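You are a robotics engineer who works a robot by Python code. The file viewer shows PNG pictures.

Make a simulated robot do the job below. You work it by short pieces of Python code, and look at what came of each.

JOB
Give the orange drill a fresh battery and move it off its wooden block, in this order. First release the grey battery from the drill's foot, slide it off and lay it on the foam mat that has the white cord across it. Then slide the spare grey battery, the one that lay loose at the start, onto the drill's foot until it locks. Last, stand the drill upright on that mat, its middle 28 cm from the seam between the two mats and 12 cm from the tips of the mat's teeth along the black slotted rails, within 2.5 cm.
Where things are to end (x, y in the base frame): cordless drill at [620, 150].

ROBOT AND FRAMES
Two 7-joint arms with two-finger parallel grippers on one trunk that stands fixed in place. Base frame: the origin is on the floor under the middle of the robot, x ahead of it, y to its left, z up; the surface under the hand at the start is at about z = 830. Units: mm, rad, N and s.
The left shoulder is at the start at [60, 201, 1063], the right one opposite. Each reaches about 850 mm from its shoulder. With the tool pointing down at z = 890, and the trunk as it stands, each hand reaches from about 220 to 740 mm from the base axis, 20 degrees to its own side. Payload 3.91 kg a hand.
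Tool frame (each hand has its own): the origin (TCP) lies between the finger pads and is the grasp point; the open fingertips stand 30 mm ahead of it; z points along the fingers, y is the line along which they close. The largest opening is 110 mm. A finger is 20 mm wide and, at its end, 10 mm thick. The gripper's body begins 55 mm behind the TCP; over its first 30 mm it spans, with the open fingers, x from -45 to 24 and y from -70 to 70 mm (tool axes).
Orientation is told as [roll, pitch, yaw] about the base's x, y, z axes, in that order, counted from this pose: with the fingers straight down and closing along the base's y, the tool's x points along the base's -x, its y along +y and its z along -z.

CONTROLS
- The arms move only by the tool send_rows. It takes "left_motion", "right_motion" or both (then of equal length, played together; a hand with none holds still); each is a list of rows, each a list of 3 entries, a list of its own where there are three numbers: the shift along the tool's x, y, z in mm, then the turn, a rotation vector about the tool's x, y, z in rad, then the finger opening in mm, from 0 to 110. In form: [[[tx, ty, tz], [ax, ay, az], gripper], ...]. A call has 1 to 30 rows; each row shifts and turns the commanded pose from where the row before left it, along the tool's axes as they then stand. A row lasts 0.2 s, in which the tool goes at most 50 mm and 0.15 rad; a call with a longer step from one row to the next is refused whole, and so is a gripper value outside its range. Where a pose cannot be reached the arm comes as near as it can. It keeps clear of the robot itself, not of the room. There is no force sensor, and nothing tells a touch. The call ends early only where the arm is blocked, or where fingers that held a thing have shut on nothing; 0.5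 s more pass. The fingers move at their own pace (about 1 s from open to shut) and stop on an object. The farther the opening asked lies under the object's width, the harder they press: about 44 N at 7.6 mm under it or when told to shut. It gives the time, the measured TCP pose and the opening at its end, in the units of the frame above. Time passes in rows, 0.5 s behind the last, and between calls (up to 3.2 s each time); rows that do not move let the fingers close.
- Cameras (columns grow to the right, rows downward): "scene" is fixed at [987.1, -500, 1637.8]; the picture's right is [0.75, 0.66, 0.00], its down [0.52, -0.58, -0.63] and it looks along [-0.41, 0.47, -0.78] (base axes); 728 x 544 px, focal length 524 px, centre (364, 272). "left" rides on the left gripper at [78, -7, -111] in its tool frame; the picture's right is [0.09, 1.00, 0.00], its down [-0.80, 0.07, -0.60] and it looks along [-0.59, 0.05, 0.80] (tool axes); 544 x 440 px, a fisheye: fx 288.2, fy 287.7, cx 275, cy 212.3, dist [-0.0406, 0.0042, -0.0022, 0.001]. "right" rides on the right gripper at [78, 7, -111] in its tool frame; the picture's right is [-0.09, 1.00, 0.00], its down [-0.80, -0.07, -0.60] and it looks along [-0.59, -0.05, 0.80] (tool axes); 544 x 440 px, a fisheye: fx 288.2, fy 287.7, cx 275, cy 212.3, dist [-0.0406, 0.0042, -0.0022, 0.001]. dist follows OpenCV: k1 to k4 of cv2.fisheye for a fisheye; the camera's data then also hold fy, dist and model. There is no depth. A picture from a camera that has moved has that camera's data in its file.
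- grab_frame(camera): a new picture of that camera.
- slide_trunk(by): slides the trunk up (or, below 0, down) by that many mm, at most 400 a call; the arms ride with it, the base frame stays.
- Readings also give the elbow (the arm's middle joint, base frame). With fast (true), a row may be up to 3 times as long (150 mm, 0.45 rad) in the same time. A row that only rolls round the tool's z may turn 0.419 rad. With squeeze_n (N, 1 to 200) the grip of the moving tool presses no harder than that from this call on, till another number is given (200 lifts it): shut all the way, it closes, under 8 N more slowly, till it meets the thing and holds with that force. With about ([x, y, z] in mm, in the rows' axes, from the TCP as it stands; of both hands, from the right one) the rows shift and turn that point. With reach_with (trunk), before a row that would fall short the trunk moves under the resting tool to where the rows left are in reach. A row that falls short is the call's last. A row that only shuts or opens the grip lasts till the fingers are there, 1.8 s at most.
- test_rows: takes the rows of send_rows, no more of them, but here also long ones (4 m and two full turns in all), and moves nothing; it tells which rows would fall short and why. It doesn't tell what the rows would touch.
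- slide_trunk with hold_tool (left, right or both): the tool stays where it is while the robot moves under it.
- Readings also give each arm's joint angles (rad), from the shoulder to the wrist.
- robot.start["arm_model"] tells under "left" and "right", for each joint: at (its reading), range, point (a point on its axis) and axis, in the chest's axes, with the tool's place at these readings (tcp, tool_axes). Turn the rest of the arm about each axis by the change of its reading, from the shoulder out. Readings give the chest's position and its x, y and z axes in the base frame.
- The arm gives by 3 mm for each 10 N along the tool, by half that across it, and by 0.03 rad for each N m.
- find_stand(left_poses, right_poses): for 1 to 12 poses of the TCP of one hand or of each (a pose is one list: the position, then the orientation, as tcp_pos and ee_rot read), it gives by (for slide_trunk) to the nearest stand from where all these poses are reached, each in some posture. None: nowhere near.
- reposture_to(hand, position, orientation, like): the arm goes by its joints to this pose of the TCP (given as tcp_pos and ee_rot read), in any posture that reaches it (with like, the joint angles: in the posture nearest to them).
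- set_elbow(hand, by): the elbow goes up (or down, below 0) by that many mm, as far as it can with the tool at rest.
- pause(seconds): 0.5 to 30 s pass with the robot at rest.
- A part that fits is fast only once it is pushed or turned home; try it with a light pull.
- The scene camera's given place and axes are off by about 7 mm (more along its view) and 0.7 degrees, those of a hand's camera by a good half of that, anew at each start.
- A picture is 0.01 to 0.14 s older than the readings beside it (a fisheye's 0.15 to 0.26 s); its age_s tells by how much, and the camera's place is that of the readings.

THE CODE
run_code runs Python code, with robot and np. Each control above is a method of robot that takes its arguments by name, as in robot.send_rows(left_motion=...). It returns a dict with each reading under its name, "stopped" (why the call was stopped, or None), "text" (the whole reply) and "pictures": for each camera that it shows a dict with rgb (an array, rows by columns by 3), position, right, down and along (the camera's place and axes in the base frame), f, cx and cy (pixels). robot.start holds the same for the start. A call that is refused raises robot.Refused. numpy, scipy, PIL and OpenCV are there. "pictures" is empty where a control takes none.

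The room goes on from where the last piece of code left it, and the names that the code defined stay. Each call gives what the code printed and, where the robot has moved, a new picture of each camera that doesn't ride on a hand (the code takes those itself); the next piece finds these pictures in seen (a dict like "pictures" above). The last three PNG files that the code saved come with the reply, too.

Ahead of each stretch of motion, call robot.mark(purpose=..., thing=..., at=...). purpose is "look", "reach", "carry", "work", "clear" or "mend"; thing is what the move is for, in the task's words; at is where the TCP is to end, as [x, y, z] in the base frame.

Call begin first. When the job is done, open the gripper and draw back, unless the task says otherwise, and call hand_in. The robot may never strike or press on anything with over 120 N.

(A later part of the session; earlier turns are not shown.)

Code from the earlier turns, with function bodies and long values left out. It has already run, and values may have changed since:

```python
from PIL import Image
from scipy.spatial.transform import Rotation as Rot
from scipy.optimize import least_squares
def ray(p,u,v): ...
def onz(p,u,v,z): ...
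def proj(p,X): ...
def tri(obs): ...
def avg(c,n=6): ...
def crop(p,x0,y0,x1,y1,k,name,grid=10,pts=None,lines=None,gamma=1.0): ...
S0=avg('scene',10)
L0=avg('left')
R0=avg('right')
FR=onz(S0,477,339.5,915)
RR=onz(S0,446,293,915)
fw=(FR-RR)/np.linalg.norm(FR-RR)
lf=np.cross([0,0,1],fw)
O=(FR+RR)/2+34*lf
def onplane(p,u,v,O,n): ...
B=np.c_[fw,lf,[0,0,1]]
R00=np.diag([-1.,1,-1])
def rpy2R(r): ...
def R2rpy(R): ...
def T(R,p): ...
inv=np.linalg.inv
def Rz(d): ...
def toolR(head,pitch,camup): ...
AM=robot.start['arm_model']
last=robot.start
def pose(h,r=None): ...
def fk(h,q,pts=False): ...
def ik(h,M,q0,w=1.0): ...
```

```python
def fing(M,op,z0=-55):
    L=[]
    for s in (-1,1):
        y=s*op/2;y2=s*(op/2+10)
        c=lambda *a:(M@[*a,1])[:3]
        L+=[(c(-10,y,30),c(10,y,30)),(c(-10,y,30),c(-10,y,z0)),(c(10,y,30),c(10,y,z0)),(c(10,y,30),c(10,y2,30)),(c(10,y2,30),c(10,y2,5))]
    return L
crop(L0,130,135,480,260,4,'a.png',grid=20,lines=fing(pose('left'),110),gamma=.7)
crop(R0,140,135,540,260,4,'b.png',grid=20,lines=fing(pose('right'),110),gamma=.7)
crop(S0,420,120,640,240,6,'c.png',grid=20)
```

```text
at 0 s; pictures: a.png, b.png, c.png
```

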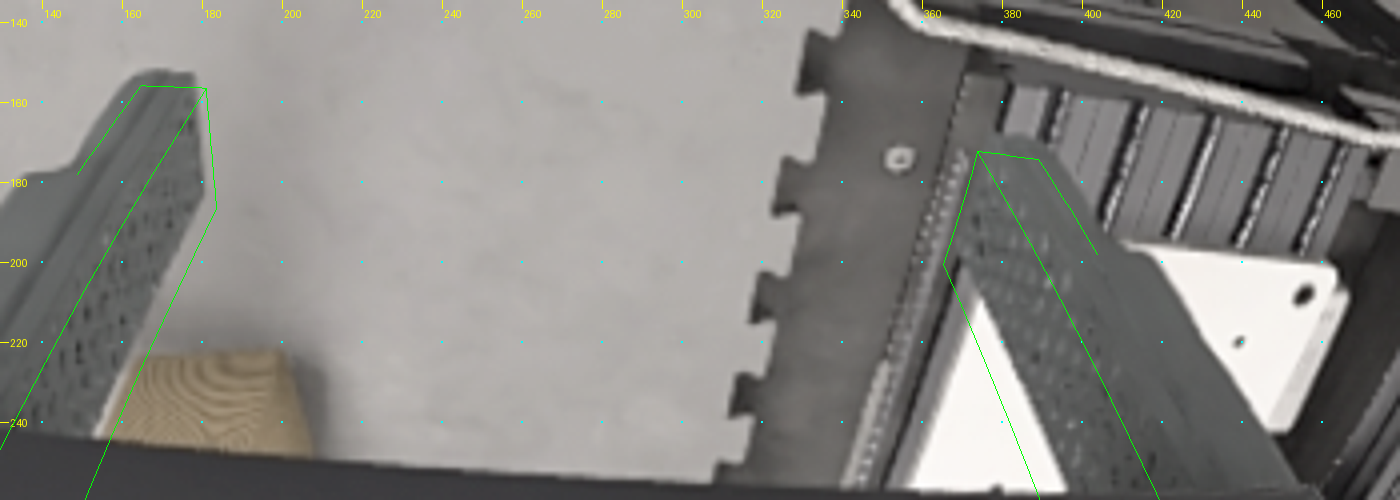

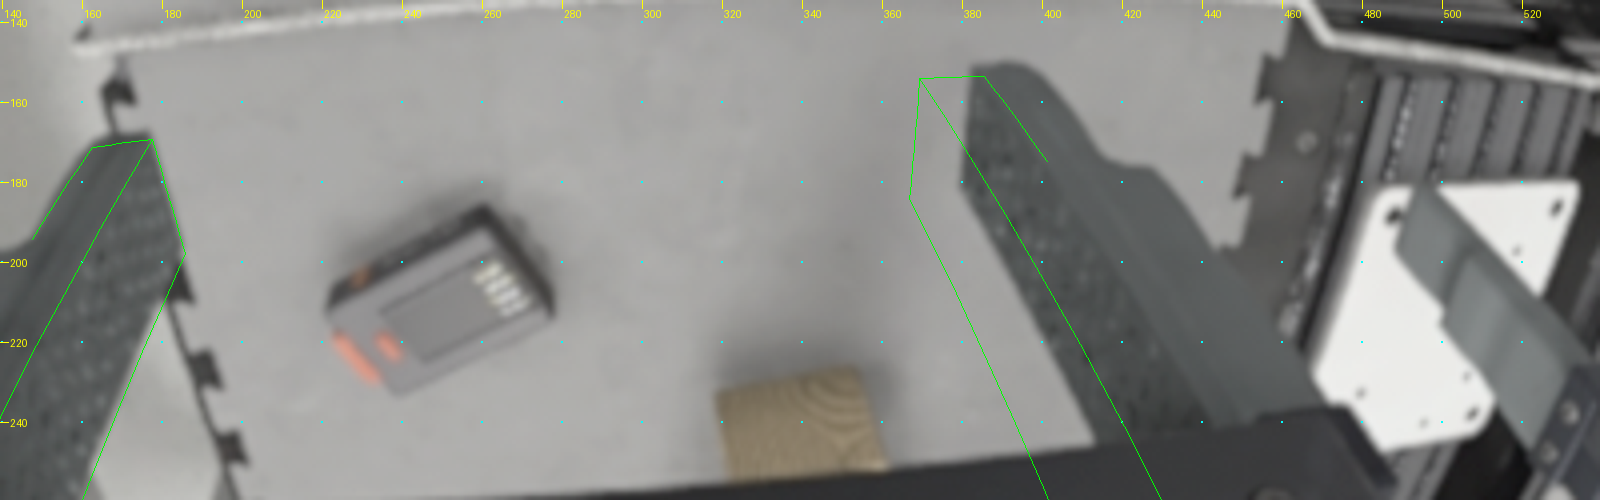

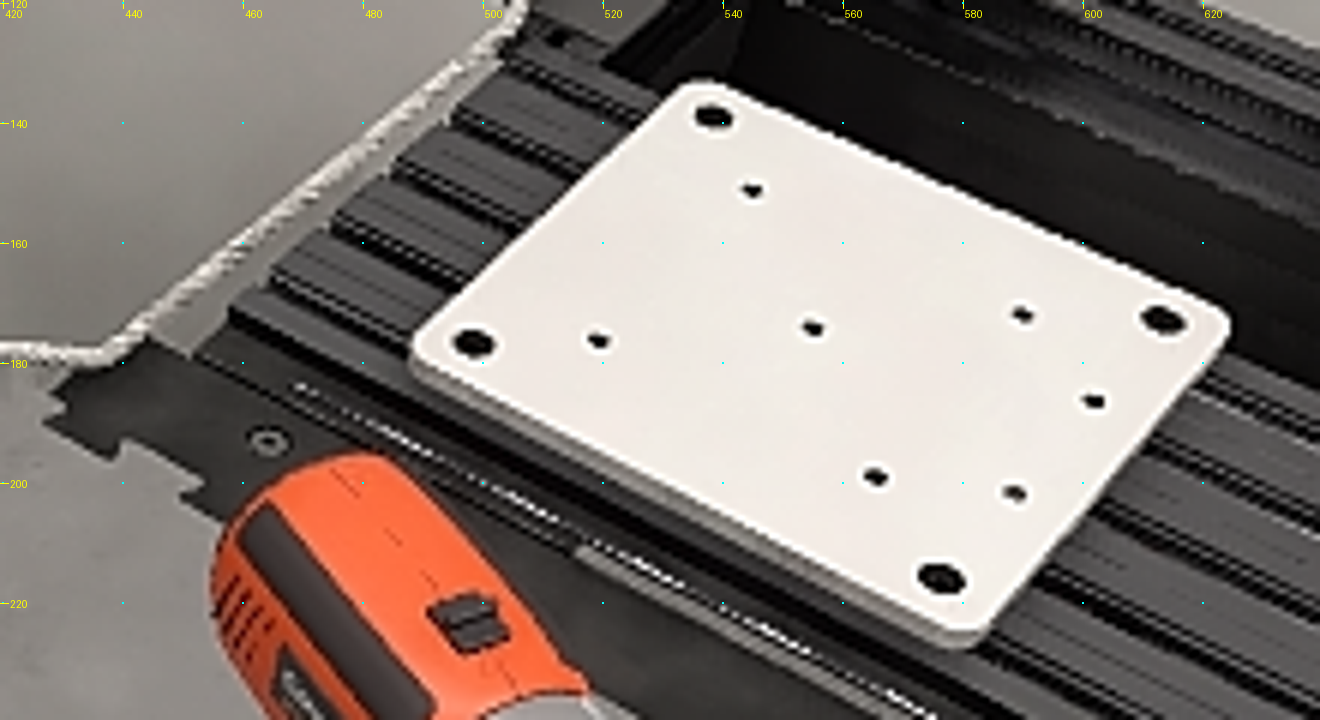

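```python
def camT(p): 
    R=np.c_[p['right'],p['down'],p['along']];U,_,V=np.linalg.svd(R);return T(U@V,p['position'])
def dT(x): return T(Rot.from_rotvec(x[3:]).as_matrix(),x[:3])
CAL={c:np.zeros(6) for c in ('scene','left','right')}
def cal(p,x=None):
    x=CAL[p['cam']] if x is None else x
    M=p['T0']@dT(x);q=dict(p);q['right'],q['down'],q['along']=M[:3,:3].T;q['position']=M[:3,3];return q
def tag(p,c): p['cam']=c;p['T0']=camT(p);p['L']=pose('left');p['R']=pose('right');p['op']=(last['left_opening'],last['right_opening']);return p
tag(S0,'scene');tag(L0,'left');tag(R0,'right')
def snap(c,n=4): return tag(avg(c,n),c)
def W(M,*a): return (M@[*a,1])[:3]
ML,MR=pose('left'),pose('right')
KN=[(S0,W(ML,-10,-55,30),(345.3,81.7)),(S0,W(ML,-10,-65,30),(341.3,84.3)),(S0,W(ML,10,-65,30),(333,80.2)),(S0,W(ML,-10,55,30),(386.3,56.7)),(S0,W(ML,10,55,30),(378,53)),
(S0,W(MR,-10,-55,30),(187,110.3)),(S0,W(MR,-10,-65,30),(181.3,113.2)),(S0,W(MR,10,-65,30),(173,108)),(S0,W(MR,-10,55,30),(245.8,78.7)),
(L0,W(ML,10,-55,30),(178,152.7)),(L0,W(ML,-10,-55,30),(180.5,183)),(L0,W(ML,-10,55,30),(369,197.5)),
(R0,W(MR,10,-55,30),(177,167.5)),(R0,W(MR,-10,-55,30),(185.5,198)),(R0,W(MR,10,55,30),(382.3,150.3)),(R0,W(MR,-10,55,30),(379.8,181.5)),(R0,W(ML,-10,-65,30),(488,197))]
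FREE=[([(S0,(317.3,361)),(R0,(236.7,221.2)),(L0,(82.5,199))],None),
([(S0,(329.7,326.5)),(R0,(265,206.8)),(L0,(102.2,187.5))],None),
([(S0,(331,358.7)),(R0,(245.3,225.5)),(L0,(89.5,204.5))],None),
([(S0,(307.3,353.5)),(R0,(234,212.7)),(L0,(79.5,189.5))],None),
([(S0,(464.2,193)),(R0,(466.2,170)),(L0,(354.3,174.2))],None),
([(S0,(538.5,139)),(R0,(528.7,186.3)),(L0,(455.3,208.2))],None),
([(S0,(544.8,151.2)),(R0,(518.6,197.3)),(L0,(439.2,220))],None),
([(S0,(498.5,176.7)),(R0,(488,188.5))],None),
([(S0,(613.3,173)),(R0,(507.7,238))],None),
([(S0,(565.5,199)),(R0,(479.8,232.7))],None),
([(S0,(414,328)),(R0,(318,232.3)),(L0,(163,223.5))],830)]
def bundle(verbose=True):
    cs=list(CAL);X0=[tri([(cal(p),*uv) for p,uv in o])[0] for o,z in FREE]
    sig={'scene':np.array([5,5,10,.008,.008,.008]),'left':np.array([3,3,7,.005,.005,.005]),'right':np.array([3,3,7,.005,.005,.005])}
    def f(x):
        C={c:x[6*i:6*i+6] for i,c in enumerate(cs)};r=[C[c]/sig[c] for c in cs];cache={}
        def g(p):
            if id(p) not in cache: cache[id(p)]=cal(p,C[p['cam']])
            return cache[id(p)]
        for p,X,uv in KN: r.append((proj(g(p),X)[0]-uv)/.7)
        for i,(o,z) in enumerate(FREE):
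            X=x[18+3*i:21+3*i]
            for p,uv in o: r.append((proj(g(p),X)[0]-uv)/.6)
            if z: r.append([(X[2]-z)/3])
        return np.concatenate(r)
    s=least_squares(f,np.r_[np.concatenate([CAL[c] for c in cs]),np.ravel(X0)],loss='soft_l1',x_scale='jac')
    for i,c in enumerate(cs): CAL[c]=s.x[6*i:6*i+6];print(c,CAL[c][:3],np.degrees(CAL[c][3:]))
    if verbose: print(s.fun[18:].round(1))
    return s.x[18:].reshape(-1,3)
print(bundle())
s=cal(S0)
for n,uv,z in [('t1',(417,302),915),('t2',(529.5,356.5),915),('t3',(548,319),915),('t4',(439.5,269.5),915),('b1',(414,328),830),('b2',(518.5,381.5),830),('FR',(477,339.5),915),('RR',(446,293),915),('teeth L',(427,190),830),('teeth L2',(562,265),830),('seam',(590,278),830),('seam2',(410,515),830),('seam3',(415,492),830)]: print(n,onz(s,*uv,z))
```

```text
scene [4.728 3.964 2.625] [0.185 0.169 0.378]
left [-2.046  0.783  5.87 ] [-0.259  0.588  0.489]
right [-4.486 -0.801 11.502] [-0.227  0.279  0.315]
[ 0.3 -0.1  0.4 -0.4  0.  -0.6 -0.1 -0.4 -0.2 -0.4  0.5  0.1  0.5  0.4  0.2  0.2 -0.2  0.1 -0.1 -0.3  0.3  1.4 -0.6 -0.7 -0.4 -0.8  0.3 -0.7  0.  -0.1 -1.1
  1.3  1.3  1.2  0.3  0.   0.   0.1 -0.3 -0.3  0.1  0.1  0.2  0.3 -0.2 -0.4 -1.3  0.2  0.6  0.4  0.6  0.1  0.   0.2  0.5 -0.2 -0.6  0.1 -0.1  0.2  0.3  0.2
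 -0.  -0.1 -0.3  0.2 -0.5 -0.2  0.6  0.5 -0.1  0.1 -0.1 -0.4  0.1  0.5  0.1 -0.2 -0.2 -0.1  0.1 -0.3 -0.6 -0.2  0.1 -0.1 -0.2 -0.1 -0.7  0.4  0.2  0.2  0.6
  0.1  0.7]
[[ 646.451 -221.876  860.489]
 [ 615.377 -159.156  861.226]
 [ 659.762 -205.063  860.839]
 [ 623.702 -222.96   860.495]
 [ 578.819  319.705  820.735]
 [ 618.521  573.556  844.96 ]
 [ 653.393  541.461  845.319]
 [ 618.864  392.42   844.656]
 [ 809.917  573.585  845.77 ]
 [ 768.219  425.048  844.479]
 [ 718.173  -49.592  832.075]]
t1 [718.786 -50.767 915.   ]
t2 [914.61  -18.981 915.   ]
t3 [902.005  62.883 915.   ]
t4 [705.806  31.554 915.   ]
b1 [717.683 -47.555 830.   ]
b2 [915.817 -16.834 830.   ]
FR [835.797 -46.572 915.   ]
RR [744.642  -3.308 915.   ]
teeth L [514.461 264.15  830.   ]
teeth L2 [849.231 263.39  830.   ]
seam [906.183 269.152 830.   ]
seam2 [ 907.354 -303.098  830.   ]
seam3 [ 893.435 -273.256  830.   ]
at 0 s; pictures: none, as the robot has not moved
```

```python
D0=T(Rz(-25.4),[804,7,914])
def G(pitch,x,z): return T(toolR(0,pitch,False),[x,0,z])
def interp(A,B,s,rv=None):
    rv=Rot.from_matrix(A[:3,:3].T@B[:3,:3]).as_rotvec() if rv is None else rv
    return T(A[:3,:3]@Rot.from_rotvec(rv*s).as_matrix(),A[:3,3]+(B[:3,3]-A[:3,3])*s)
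def rows_of(A,path,ops):
    out=[]
    for M,o in zip(path,np.broadcast_to(ops,len(path))):
        d=inv(A)@M;out.append([d[:3,3].tolist(),Rot.from_matrix(d[:3,:3]).as_rotvec().tolist(),float(o)]);A=M
    return out
def sim(h,path,q=None,every=4):
    q=np.array(last[h+'_joint angles']) if q is None else q
    for i,M in enumerate(path):
        q,e=ik(h,M,q)
        if i%every==every-1 or i==len(path)-1 or e>1: print(i,q.round(2),round(e,1),fk(h,q,True)[1][[3,5]].round(0).tolist())
    return q
Lpre=D0@G(15,-35,78)@T(np.eye(3),[0,0,-95])
print(Lpre)
n=28
pL=[interp(ML,Lpre,(i+1)/n) for i in range(n)]
q=sim('left',pL)
DW=T(Rz(-50),[570,0,940])
Lg=D0@G(15,-35,78);Lw=DW@G(15,-35,78);Lf=T(Rz(-35),[620,150,830])@G(15,-35,78)
q=sim('left',[Lg,interp(Lg,Lw,.5),Lw,interp(Lw,Lf,.5),Lf],q,1)
print(robot.test_rows(left_motion=rows_of(ML,pL,110))['text'])
Rwait=np.array([455,-150,1030.])
for sg in (1,-1):
    pR=[T(toolR(40*s,90-70*s,False)@Rz(sg*180*s),MR[:3,3]+(Rwait-MR[:3,3])*s) for s in (np.arange(n)+1)/n]
    print(sg);sim('right',pR);print(robot.test_rows(right_motion=rows_of(MR,pR,110))['text'])
```

```text
[[  -0.234    0.429    0.873  689.491]
 [   0.111    0.903   -0.414   61.373]
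 [  -0.966    0.      -0.259 1016.588]
 [   0.       0.       0.       1.   ]]
3 [-0.32  0.25  0.08  1.56 -0.38  1.29  0.41] 0.0 [[141.0, 288.0, 1379.0], [420.0, 151.0, 1348.0]]
7 [-0.3   0.28  0.08  1.63 -0.44  1.01  0.39] 0.0 [[150.0, 287.0, 1377.0], [423.0, 149.0, 1316.0]]
11 [-0.27  0.33  0.06  1.7  -0.51  0.71  0.39] 0.0 [[165.0, 283.0, 1373.0], [430.0, 148.0, 1277.0]]
15 [-0.27  0.41  0.01  1.74 -0.62  0.39  0.42] 0.0 [[189.0, 274.0, 1366.0], [441.0, 148.0, 1232.0]]
19 [-0.37  0.53 -0.19  1.75 -0.71  0.03  0.49] 0.0 [[219.0, 244.0, 1358.0], [457.0, 148.0, 1181.0]]
23 [-0.44  0.7  -0.37  1.7  -0.61 -0.32  0.41] 0.0 [[257.0, 204.0, 1337.0], [481.0, 147.0, 1127.0]]
27 [-0.39  0.88 -0.4   1.6  -0.54 -0.61  0.33] 0.0 [[302.0, 182.0, 1298.0], [511.0, 146.0, 1070.0]]
0 [-0.32  1.13 -0.32  1.17 -0.62 -0.43  0.44] 0.0 [[350.0, 161.0, 1232.0], [593.0, 107.0, 1045.0]]
1 [-0.31  0.87 -0.28  1.63 -0.82 -0.67  0.4 ] 0.0 [[307.0, 201.0, 1294.0], [503.0, 145.0, 1058.0]]
2 [-0.29  0.67 -0.28  1.97 -1.05 -0.83  0.38] 0.0 [[260.0, 237.0, 1333.0], [420.0, 178.0, 1071.0]]
3 [-0.14  0.78 -0.33  1.94 -0.99 -0.96  0.28] 0.0 [[295.0, 252.0, 1300.0], [423.0, 232.0, 1016.0]]
4 [ 0.01  0.91 -0.37  1.85 -0.95 -1.06  0.24] 0.0 [[327.0, 275.0, 1256.0], [429.0, 284.0, 961.0]]
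every row is in reach
1
3 [-0.84  0.08 -0.26  1.65 -0.35  1.46  0.94] 0.0 [[79.0, -298.0, 1386.0], [337.0, -124.0, 1398.0]]
7 [-0.84  0.   -0.28  1.82 -0.44  1.19  1.34] 0.0 [[61.0, -317.0, 1380.0], [318.0, -140.0, 1361.0]]
11 [-0.8  -0.06 -0.3   1.99 -0.51  0.89  1.71] 0.0 [[47.0, -331.0, 1375.0], [302.0, -161.0, 1318.0]]
15 [-0.73 -0.09 -0.35  2.14 -0.54  0.55  2.04] 0.0 [[38.0, -336.0, 1372.0], [292.0, -187.0, 1270.0]]
19 [-0.74 -0.06 -0.55  2.26 -0.17  0.17  1.95] 0.0 [[46.0, -330.0, 1375.0], [290.0, -215.0, 1217.0]]
23 [-1.83 -0.34 -1.7   2.33  0.34 -0.08  1.56] 0.0 [[90.0, -413.0, 1325.0], [295.0, -245.0, 1160.0]]
27 [-1.83 -0.79 -1.75  2.32  0.31 -0.18  1.61] 0.0 [[122.0, -501.0, 1207.0], [307.0, -274.0, 1100.0]]
every row is in reach
-1
3 [-0.79  0.08 -0.21  1.65 -0.36  1.46  0.05] 0.0 [[79.0, -300.0, 1386.0], [337.0, -124.0, 1398.0]]
7 [-0.77  0.   -0.22  1.82 -0.44  1.19 -0.46] 0.0 [[62.0, -317.0, 1380.0], [318.0, -140.0, 1361.0]]
11 [-0.75 -0.06 -0.26  1.99 -0.51  0.89 -0.98] 0.0 [[46.0, -330.0, 1375.0], [302.0, -161.0, 1318.0]]
15 [-0.74 -0.09 -0.36  2.14 -0.54  0.55 -1.55] 0.0 [[38.0, -336.0, 1372.0], [292.0, -187.0, 1270.0]]
19 [-0.9  -0.06 -0.7   2.27 -0.25  0.18 -2.47] 0.0 [[47.0, -334.0, 1374.0], [290.0, -215.0, 1217.0]]
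23 [-1.87 -0.28 -1.76  2.33 -0.46 -0.09 -3.  ] 0.0 [[87.0, -396.0, 1338.0], [295.0, -245.0, 1160.0]]
27 [-2.25 -0.35 -2.38  2.32 -1.14 -0.48 -3.  ] 1.1 [[134.0, -396.0, 1330.0], [308.0, -275.0, 1101.0]]
every row is in reach
at 0 s; pictures: scene
```

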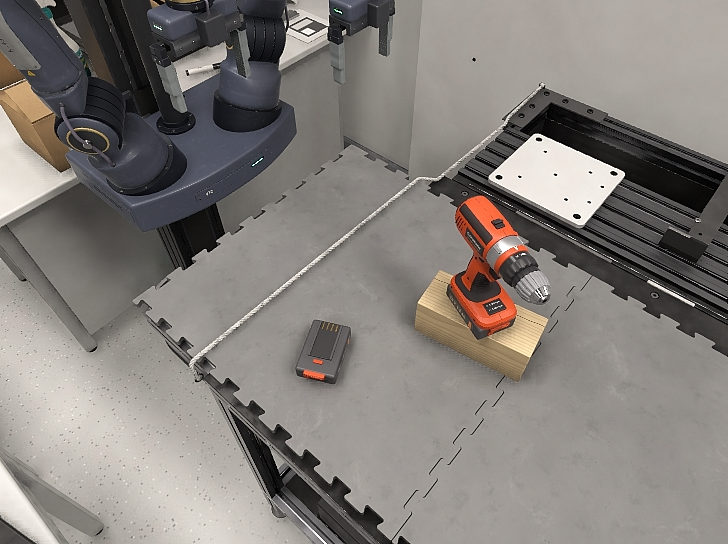

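```python
def ik(h,M,q0,j3=None):
    q=np.array(q0,float);lo,hi=np.array(AM[h]['range']).T
    if j3 is not None:q[2]=j3
    def e(q):
        F=fk(h,q);return np.r_[F[:3,3]-M[:3,3],300*Rot.from_matrix(F[:3,:3]@M[:3,:3].T).as_rotvec()]
    for _ in range(60):
        r=e(q)
        if np.linalg.norm(r)<.05:break
        J=np.array([(e(q+1e-5*d)-r)/1e-5 for d in np.eye(7)]).T
        if j3 is not None:J[:,2]=0
        d=-J.T@np.linalg.solve(J@J.T+25*np.eye(6),r);q=q+d*min(1,.3/np.abs(d).max())
    return q,np.linalg.norm(r)
def GR(pitch,depth,ztop):
    # right tool in battery frame; upper fingertip corner 'depth' inside the right side, finger's top edge at ztop on the side face
    R=toolR(90,pitch,True);c=np.array([0,-34+depth,ztop-depth*np.tan(np.radians(pitch))]);return T(R,c-R@[10,0,30])
Tt=lambda *a:T(np.eye(3),a)
SP=T(Rz(-63.5),[632,-193,830]);OLD=T(Rz(-58),[570,-60,830])
keys=[T(toolR(40,20,True),Rwait),DW@GR(18,28,26.5),DW@Tt(115,0,0)@GR(18,28,26.5),OLD@GR(25,28,30),SP@GR(28,14,26)]
for M in keys:
    print(M[:3,3],ik('right',M,[-.5,.4,-.2,2.,1,-.8,2.7],-.1)[0].round(2),ik('right',M,[-.5,.4,-.2,2.,-2,.8,-.3],-.1)[0].round(2))
for sg in (1,-1):
    pR=[T(toolR(40*s,90-70*s,False)@Rz(sg*180*s),MR[:3,3]+(Rwait-MR[:3,3])*s) for s in (np.arange(6)+1)/6]
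    r=robot.test_rows(right_motion=rows_of(MR,pR+keys[1:]+keys[2:0:-1],110));print(r['text'],r.keys())
```

```text
[ 455. -150. 1030.] [ 0.13  0.27 -0.1   2.32 -1.19 -0.72  3.45] [ 0.13  0.27 -0.1   2.32 -4.33  0.72  0.31]
[541.18  -24.183 957.162] [-0.19  0.79 -0.1   2.05 -0.61 -0.81  3.1 ] [-0.19  0.79 -0.1   2.05 -3.75  0.82 -0.04]
[ 615.101 -112.278  957.162] [ 0.04  0.8  -0.1   1.78 -1.07 -0.73  3.45] [ 0.04  0.8  -0.1   1.78 -4.21  0.73  0.31]
[538.27  -79.827 850.559] [-0.02  1.   -0.1   2.03 -0.5  -0.9   2.94] [-0.02  1.   -0.1   2.03 -3.64  0.9  -0.2 ]
[ 586.194 -215.838  853.811] [ 0.26  0.89 -0.1   1.85 -0.87 -0.7   3.2 ] [ 0.26  0.89 -0.1   1.85 -4.01  0.7   0.06]
every row is in reach dict_keys(['stopped', 'text', 'every row is in reach', 'pictures'])
every row is in reach dict_keys(['stopped', 'text', 'every row is in reach', 'pictures'])
at 0 s; pictures: scene
```

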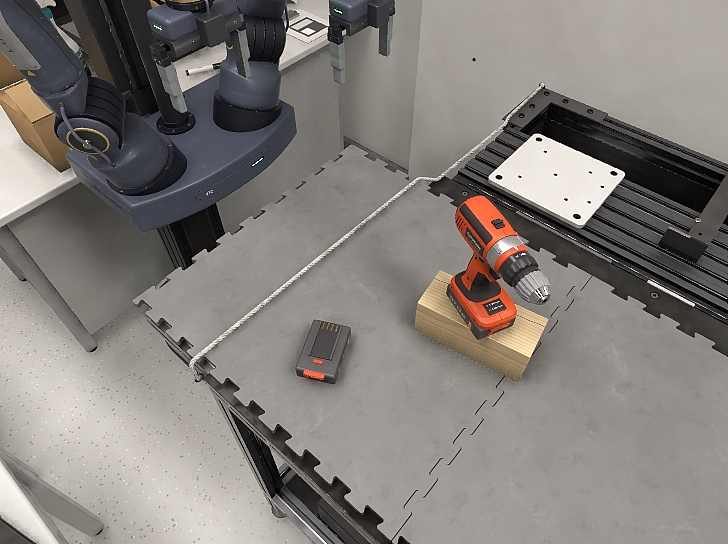

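```python
def ikel(h,M,q0,ey):
    def f(q):
        F,ps=fk(h,q,True);return np.r_[F[:3,3]-M[:3,3],300*Rot.from_matrix(F[:3,:3]@M[:3,:3].T).as_rotvec(),ps[3,1]-ey]
    q=np.array(q0,float)
    for _ in range(80):
        r=f(q)
        if np.linalg.norm(r)<.05:break
        J=np.array([(f(q+1e-5*d)-r)/1e-5 for d in np.eye(7)]).T
        d=-J.T@np.linalg.solve(J@J.T+25*np.eye(7),r);q=q+d*min(1,.2/np.abs(d).max())
    return q
for ey in (-300,-370,-440):
    print(ey)
    for M in keys:
        q=ikel('right',M,[-.5,.6,-.5,2.1,-.4,-.7,2.8],ey);print(q.round(2),fk('right',q,True)[1][3].round())
```

```text
-300
[-0.14  0.29 -0.4   2.32 -1.2  -0.8   3.5 ] [ 156. -300. 1372.]
[ 0.08  0.8   0.22  2.05 -0.53 -0.7   2.86] [ 301. -300. 1278.]
[ 0.08  0.8  -0.06  1.78 -1.07 -0.71  3.43] [ 301. -300. 1278.]
[ 0.13  1.    0.08  2.03 -0.47 -0.84  2.78] [ 342. -300. 1222.]
[ 0.11  0.91 -0.29  1.85 -0.87 -0.8   3.32] [ 327. -300. 1246.]
-370
[ 0.66  0.3   0.49  2.32 -1.16 -0.57  3.35] [ 140. -370. 1345.]
[ 0.4   0.9   0.62  2.05 -0.33 -0.58  2.42] [ 305. -370. 1224.]
[ 0.39  0.83  0.37  1.78 -1.07 -0.48  3.21] [ 292. -370. 1243.]
[ 0.41  1.06  0.4   2.03 -0.37 -0.73  2.43] [ 330. -370. 1178.]
[ 0.4   0.89  0.08  1.85 -0.85 -0.61  3.08] [ 303. -370. 1228.]
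-440
[ 1.14  0.49  1.08  2.32 -0.96 -0.32  3.03] [ 127. -440. 1293.]
[ 0.73  1.26  1.11  2.05  0.22 -0.55  1.47] [ 299. -440. 1087.]
[ 0.72  1.02  0.85  1.78 -0.71 -0.2   2.57] [ 277. -440. 1165.]
[ 0.73  1.26  0.79  2.03 -0.11 -0.63  1.83] [ 299. -440. 1086.]
[ 0.72  0.97  0.5   1.85 -0.66 -0.41  2.64] [ 270. -440. 1180.]
at 0 s; pictures: none, as the robot has not moved
```

```python
DW=T(Rz(-47),[570,0,945])
Rpre=DW@GR(18,28,26.5)@Tt(0,0,-125)
qt=ikel('right',Rpre,[-.1,.4,-.3,2.3,2.1,.8,.3],-290);print(Rpre[:3,3],qt)
def ease(n,a=.25):
    t=(np.arange(n)+.5)/n;v=np.minimum(1,np.minimum(t,1-t)/a);return np.cumsum(v)/v.sum()
q0=np.array(last['right_joint angles']);n=28;ss=ease(n,.15)
pR=[T(fk('right',q0+(qt-q0)*s)[:3,:3],MR[:3,3]+(Rpre[:3,3]-MR[:3,3])*s) for s in ss];pR[-1]=Rpre
pL=[interp(ML,Lpre,s) for s in ss]
rR=rows_of(MR,pR,110);rL=rows_of(ML,pL,110-30*ss)
print(max(np.linalg.norm(r[1]) for r in rR))
sim('right',pR,every=3)
for i in range(0,n,3):print(pR[i][:3,3].round(),fk('right',q0+(qt-q0)*ss[i])[:3,3].round(),pR[i][:3,2].round(2),pL[i][:3,3].round())
print(robot.test_rows(left_motion=rL,right_motion=rR)['text'])
```

```text
[ 455.54  -106.735 1000.789] [-0.115  0.455 -0.288  2.338  2.14   0.896  0.143]
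0.1360907131901262
2 [-0.75  0.18 -0.27  1.47 -0.15  1.69  0.49] 0.0 [[104.0, -277.0, 1389.0], [379.0, -132.0, 1417.0]]
5 [-0.59  0.25 -0.32  1.47  0.12  1.69  0.34] 0.0 [[129.0, -271.0, 1386.0], [427.0, -177.0, 1375.0]]
8 [-0.43  0.33 -0.36  1.51  0.4   1.69  0.24] 0.0 [[159.0, -269.0, 1379.0], [461.0, -226.0, 1314.0]]
11 [-0.28  0.4  -0.38  1.6   0.66  1.66  0.19] 0.0 [[185.0, -274.0, 1368.0], [471.0, -269.0, 1242.0]]
14 [-0.17  0.45 -0.4   1.74  0.91  1.58  0.18] 0.0 [[204.0, -283.0, 1358.0], [454.0, -300.0, 1171.0]]
17 [-0.1   0.47 -0.42  1.92  1.17  1.47  0.17] 0.0 [[213.0, -291.0, 1351.0], [415.0, -311.0, 1113.0]]
20 [-0.08  0.48 -0.43  2.1   1.47  1.3   0.17] 0.0 [[216.0, -293.0, 1348.0], [368.0, -300.0, 1076.0]]
23 [-0.13  0.47 -0.41  2.27  1.84  1.09  0.17] 0.0 [[213.0, -287.0, 1352.0], [328.0, -268.0, 1062.0]]
26 [-0.2   0.47 -0.39  2.33  2.12  0.95  0.17] 0.0 [[210.0, -277.0, 1356.0], [314.0, -242.0, 1064.0]]
27 [-0.21  0.47 -0.39  2.34  2.14  0.93  0.17] 0.0 [[210.0, -276.0, 1356.0], [313.0, -240.0, 1064.0]]
[ 359. -116. 1223.] [ 357. -115. 1223.] [-0.01  0.01 -1.  ] [ 419.  155. 1168.]
[ 367. -115. 1206.] [ 346.  -91. 1196.] [-0.13  0.15 -0.98] [ 439.  148. 1156.]
[ 379. -114. 1178.] [ 329.  -52. 1165.] [-0.3   0.39 -0.87] [ 473.  136. 1137.]
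[ 391. -113. 1150.] [ 324.  -18. 1149.] [-0.37  0.62 -0.69] [ 508.  124. 1118.]
[ 403. -112. 1122.] [ 337.    5. 1142.] [-0.32  0.82 -0.47] [ 542.  112. 1099.]
[ 415. -111. 1094.] [ 366.   11. 1132.] [-0.13  0.95 -0.28] [ 576.  100. 1080.]
[ 428. -109. 1065.] [ 405.   -3. 1111.] [ 0.14  0.98 -0.16] [ 611.   89. 1061.]
[ 440. -108. 1037.] [ 440.  -38. 1074.] [ 0.42  0.89 -0.15] [ 645.   77. 1042.]
[ 451. -107. 1011.] [ 456.  -86. 1023.] [ 0.64  0.73 -0.25] [ 677.   66. 1023.]
[ 456. -107. 1001.] [ 456. -107. 1001.] [ 0.7   0.65 -0.31] [ 689.   61. 1017.]
every row is in reach
at 0 s; pictures: scene
```

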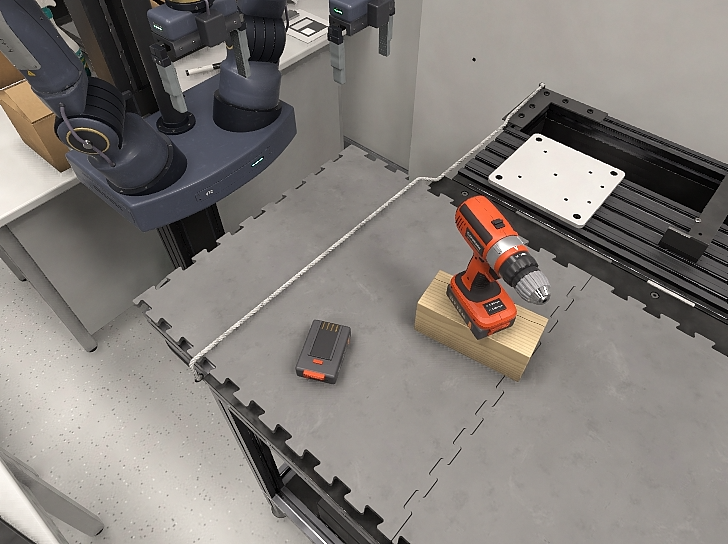

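```python
CMD={'left':ML,'right':MR};OP={'left':110,'right':110}
def send(left=None,right=None,lop=None,rop=None,test=False,**kw):
    global last
    a={}
    for h,p,o in (('left',left,lop),('right',right,rop)):
        if p is not None: a[h+'_motion']=rows_of(CMD[h],p,OP[h] if o is None else o)
    if test: print(robot.test_rows(**a)['text']);return
    r=robot.send_rows(**a,**kw);last=r;print(r['text'])
    for h,p in (('left',left),('right',right)):
        if p is not None: CMD[h]=p[-1];OP[h]=a[h+'_motion'][-1][2]
        d=inv(CMD[h])@pose(h);print(h,'err(tool)',d[:3,3].round(1),np.degrees(Rot.from_matrix(d[:3,:3]).as_rotvec()).round(2))
    return r
robot.mark(purpose='reach',thing='orange drill',at=Lg[:3,3].round().tolist())
r=send(pL,pR,lop=110-30*ss)
S1=snap('scene',8);L1=snap('left',6);R1=snap('right',6)
Image.fromarray(L1['rgb']).resize((1088,880),Image.BICUBIC).save('a.png');Image.fromarray(R1['rgb']).resize((1088,880),Image.BICUBIC).save('b.png')
crop(S1,100,60,560,330,3,'c.png',grid=20,gamma=.8)
```

```text
time: 7.0
left_tcp_pos: [689.5, 61.0, 1017.5]
left_ee_rot: [0.01, -1.313, -0.45]
left_opening: 79.1
left_joint angles: [-0.438, 0.892, -0.463, 1.607, -0.534, -0.628, 0.368]
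left_elbow: [298.0, 166.6, 1301.5]
right_tcp_pos: [454.7, -107.1, 1001.8]
right_ee_rot: [0.004, 1.253, -2.388]
right_opening: 110.0
right_joint angles: [-0.201, 0.454, -0.386, 2.347, 2.133, 0.927, 0.171]
right_elbow: [206.9, -278.6, 1360.0]
left joints allow a turn about the tool's z of: [4.887, -5.934]
right joints allow a turn about the tool's z of: [2.967, -4.014]
trunk travel left (down, up): [-507.0, 83.0]
chest position: [1.3, -0.3, 1061.7]
chest axes: [[1.0, 0.0, -0.002], [0.0, 1.0, 0.0003], [0.002, -0.0003, 1.0]]
left err(tool) [-0.9 -0.3 -0.1] [-0.2  -0.23  0.1 ]
right err(tool) [ 0.7 -0.3 -1.1] [-0.06 -0.21 -0.06]
at 7 s; pictures: scene, a.png, b.png, c.png
```

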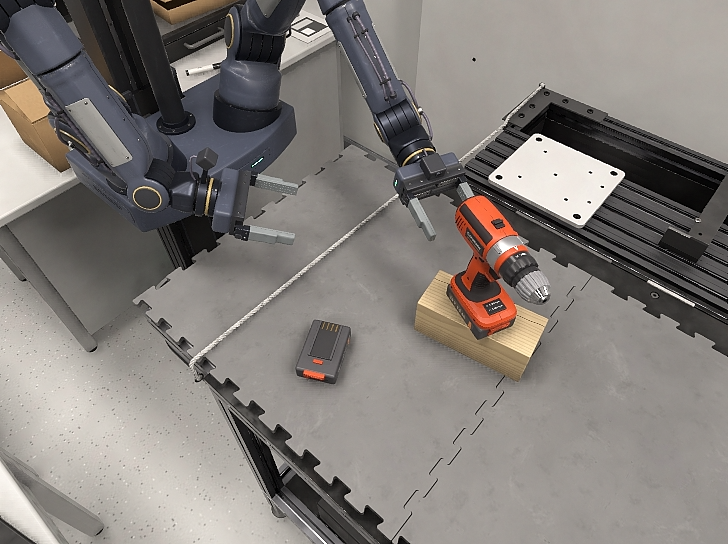

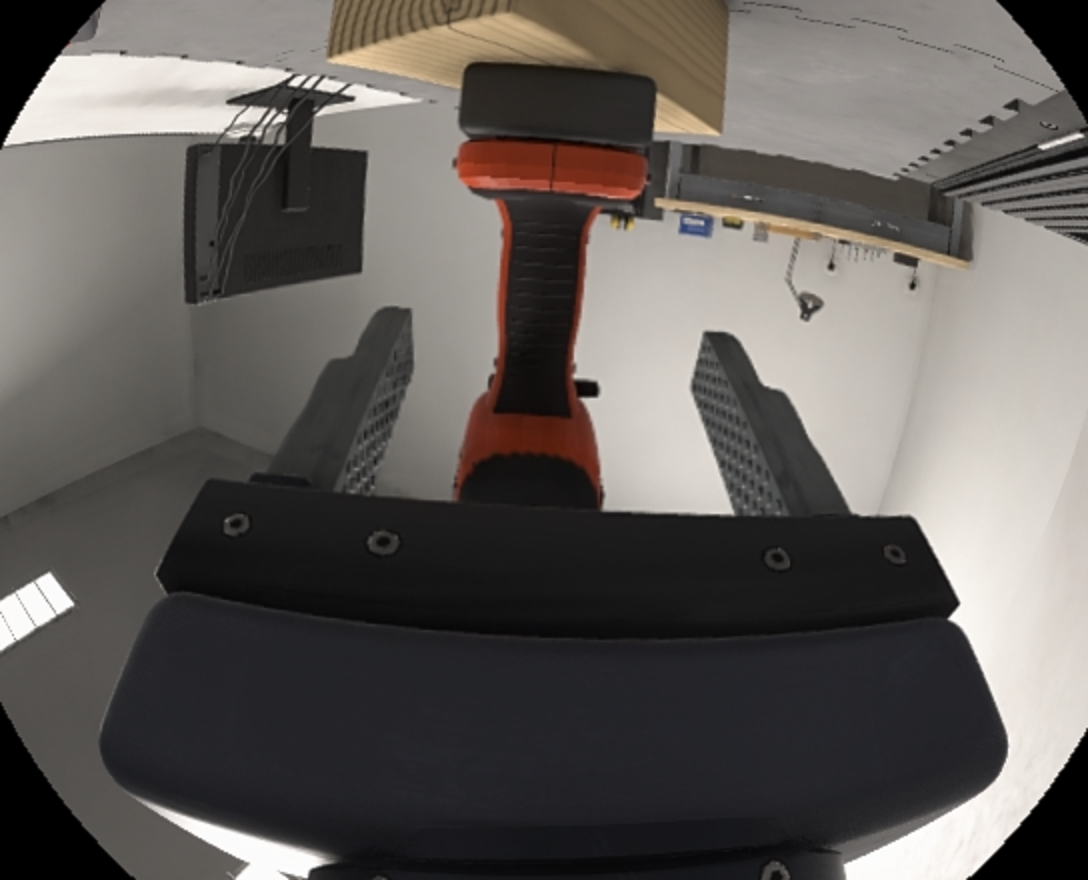

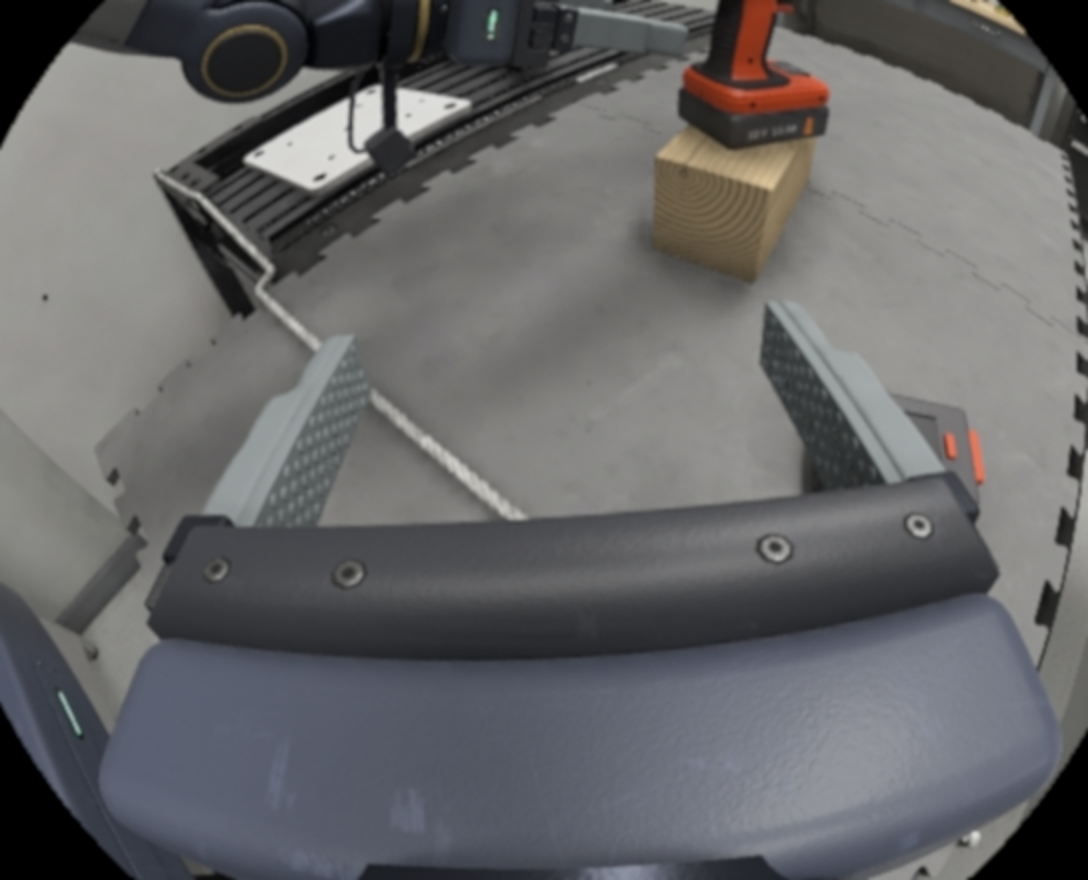

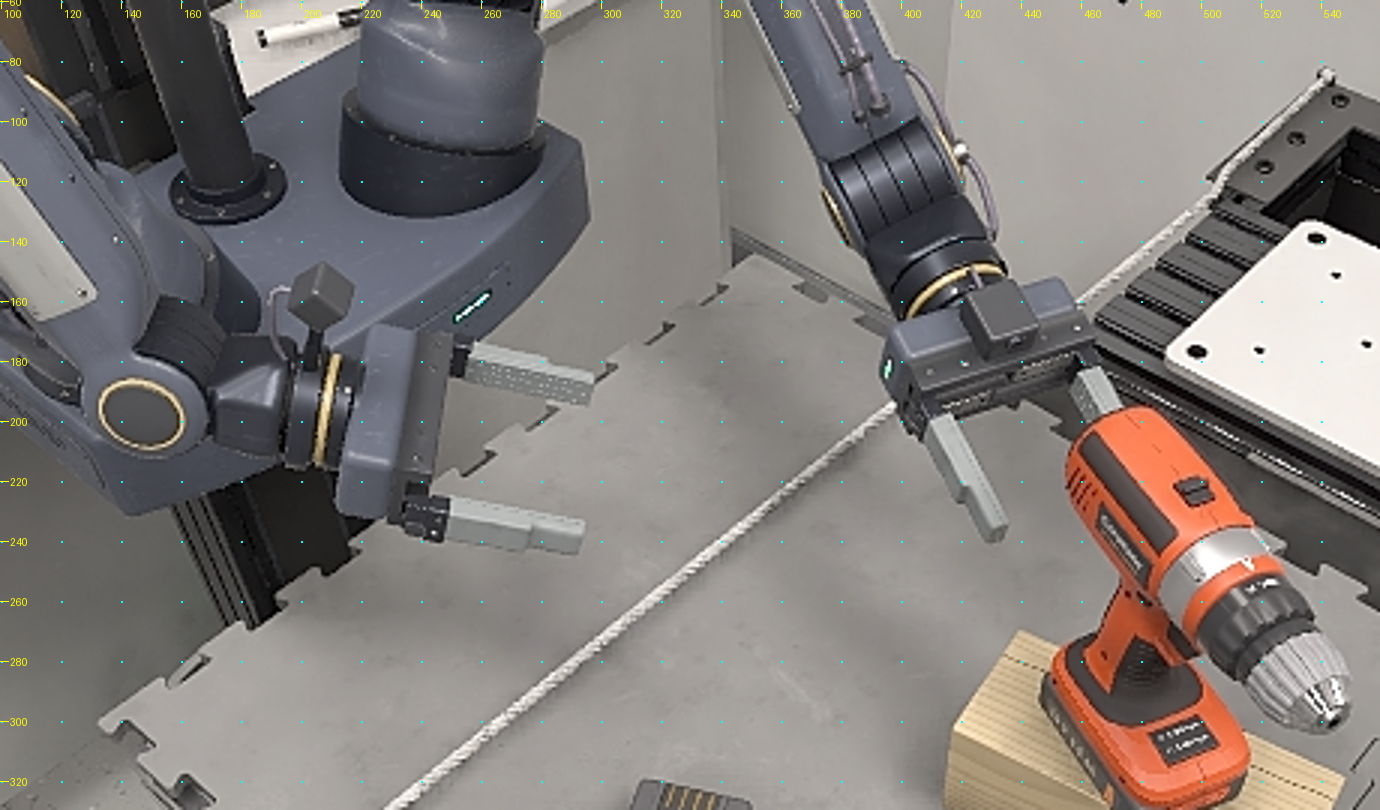

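```python
crop(R1,300,0,430,150,8,'a.png',gamma=.7)
crop(L1,155,0,375,260,5,'b.png',gamma=.55,grid=20)
crop(R1,150,0,350,100,7,'c.png',gamma=.7)
```

```text
at 7 s; pictures: a.png, b.png, c.png
```

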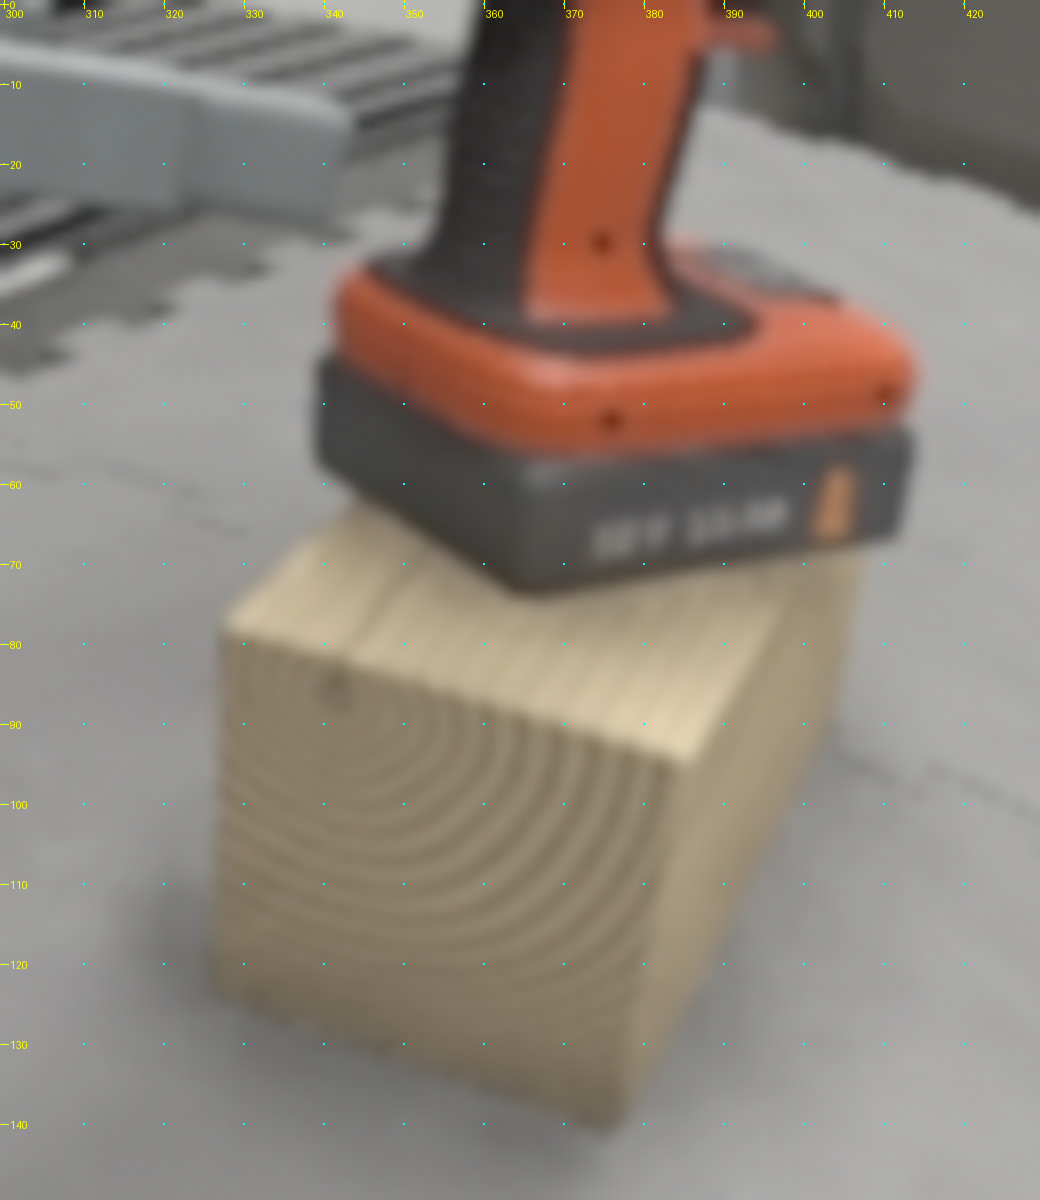

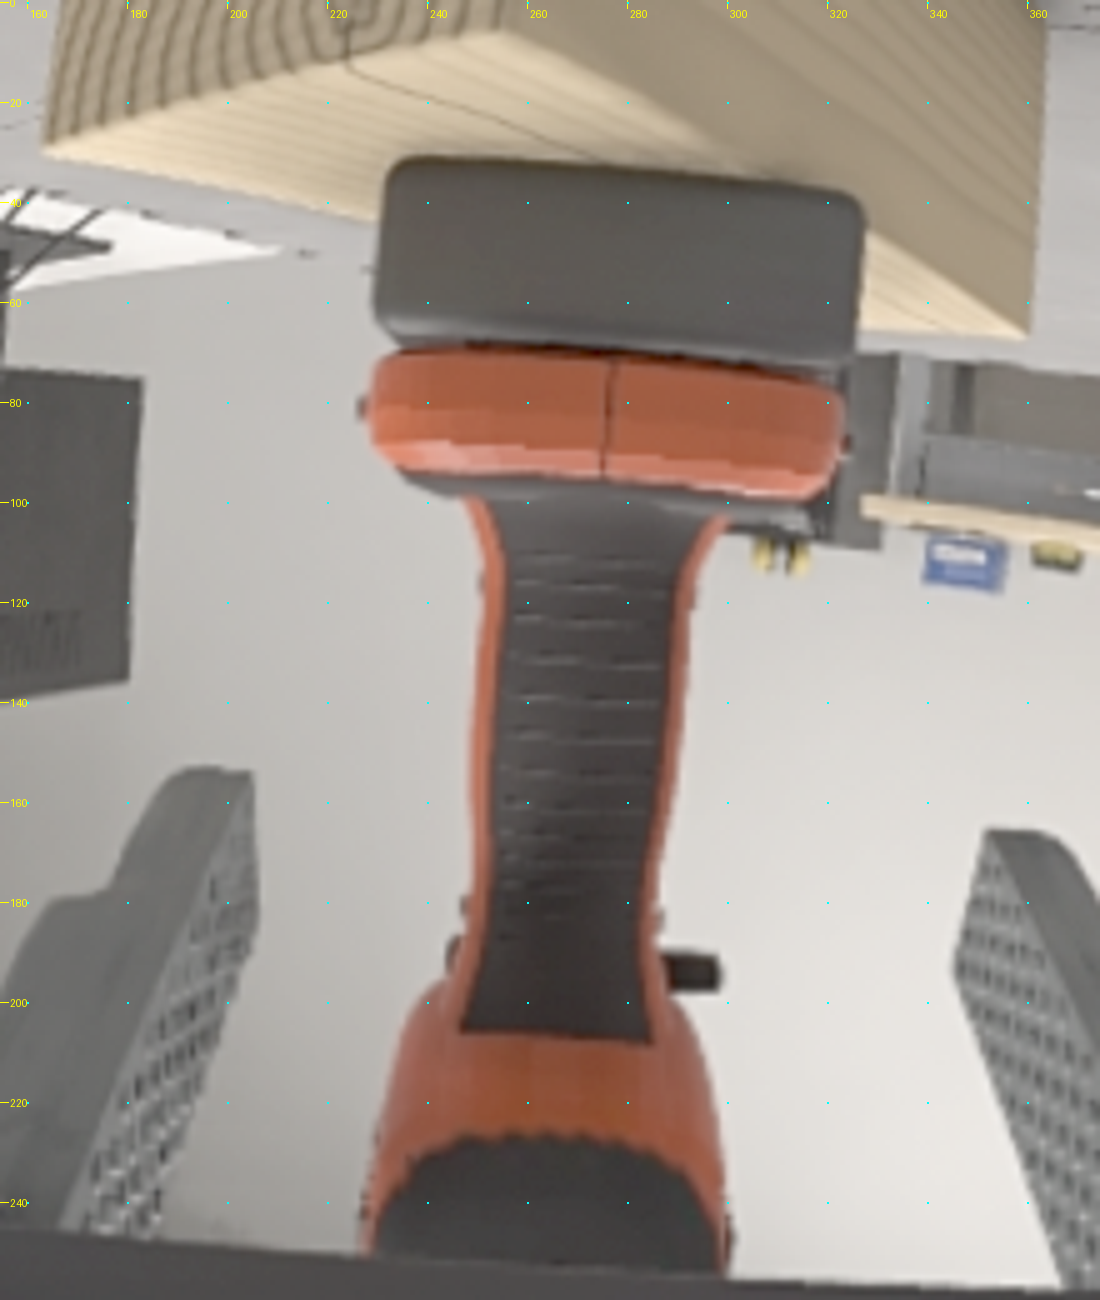

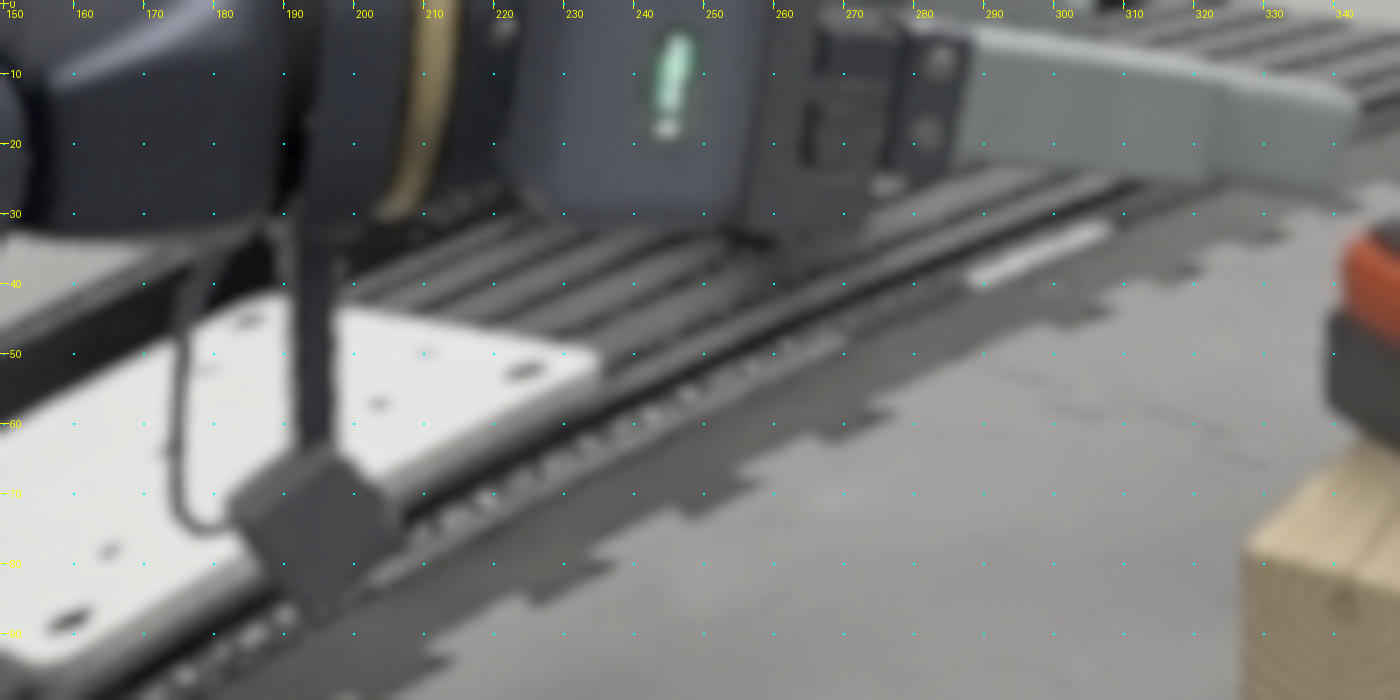

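```python
crop(S1,385,140,485,250,10,'a.png',gamma=.7)
crop(S1,180,140,310,255,9,'b.png',gamma=.7)
crop(R1,435,185,510,260,13,'c.png',gamma=.8)
```

```text
at 7 s; pictures: a.png, b.png, c.png
```

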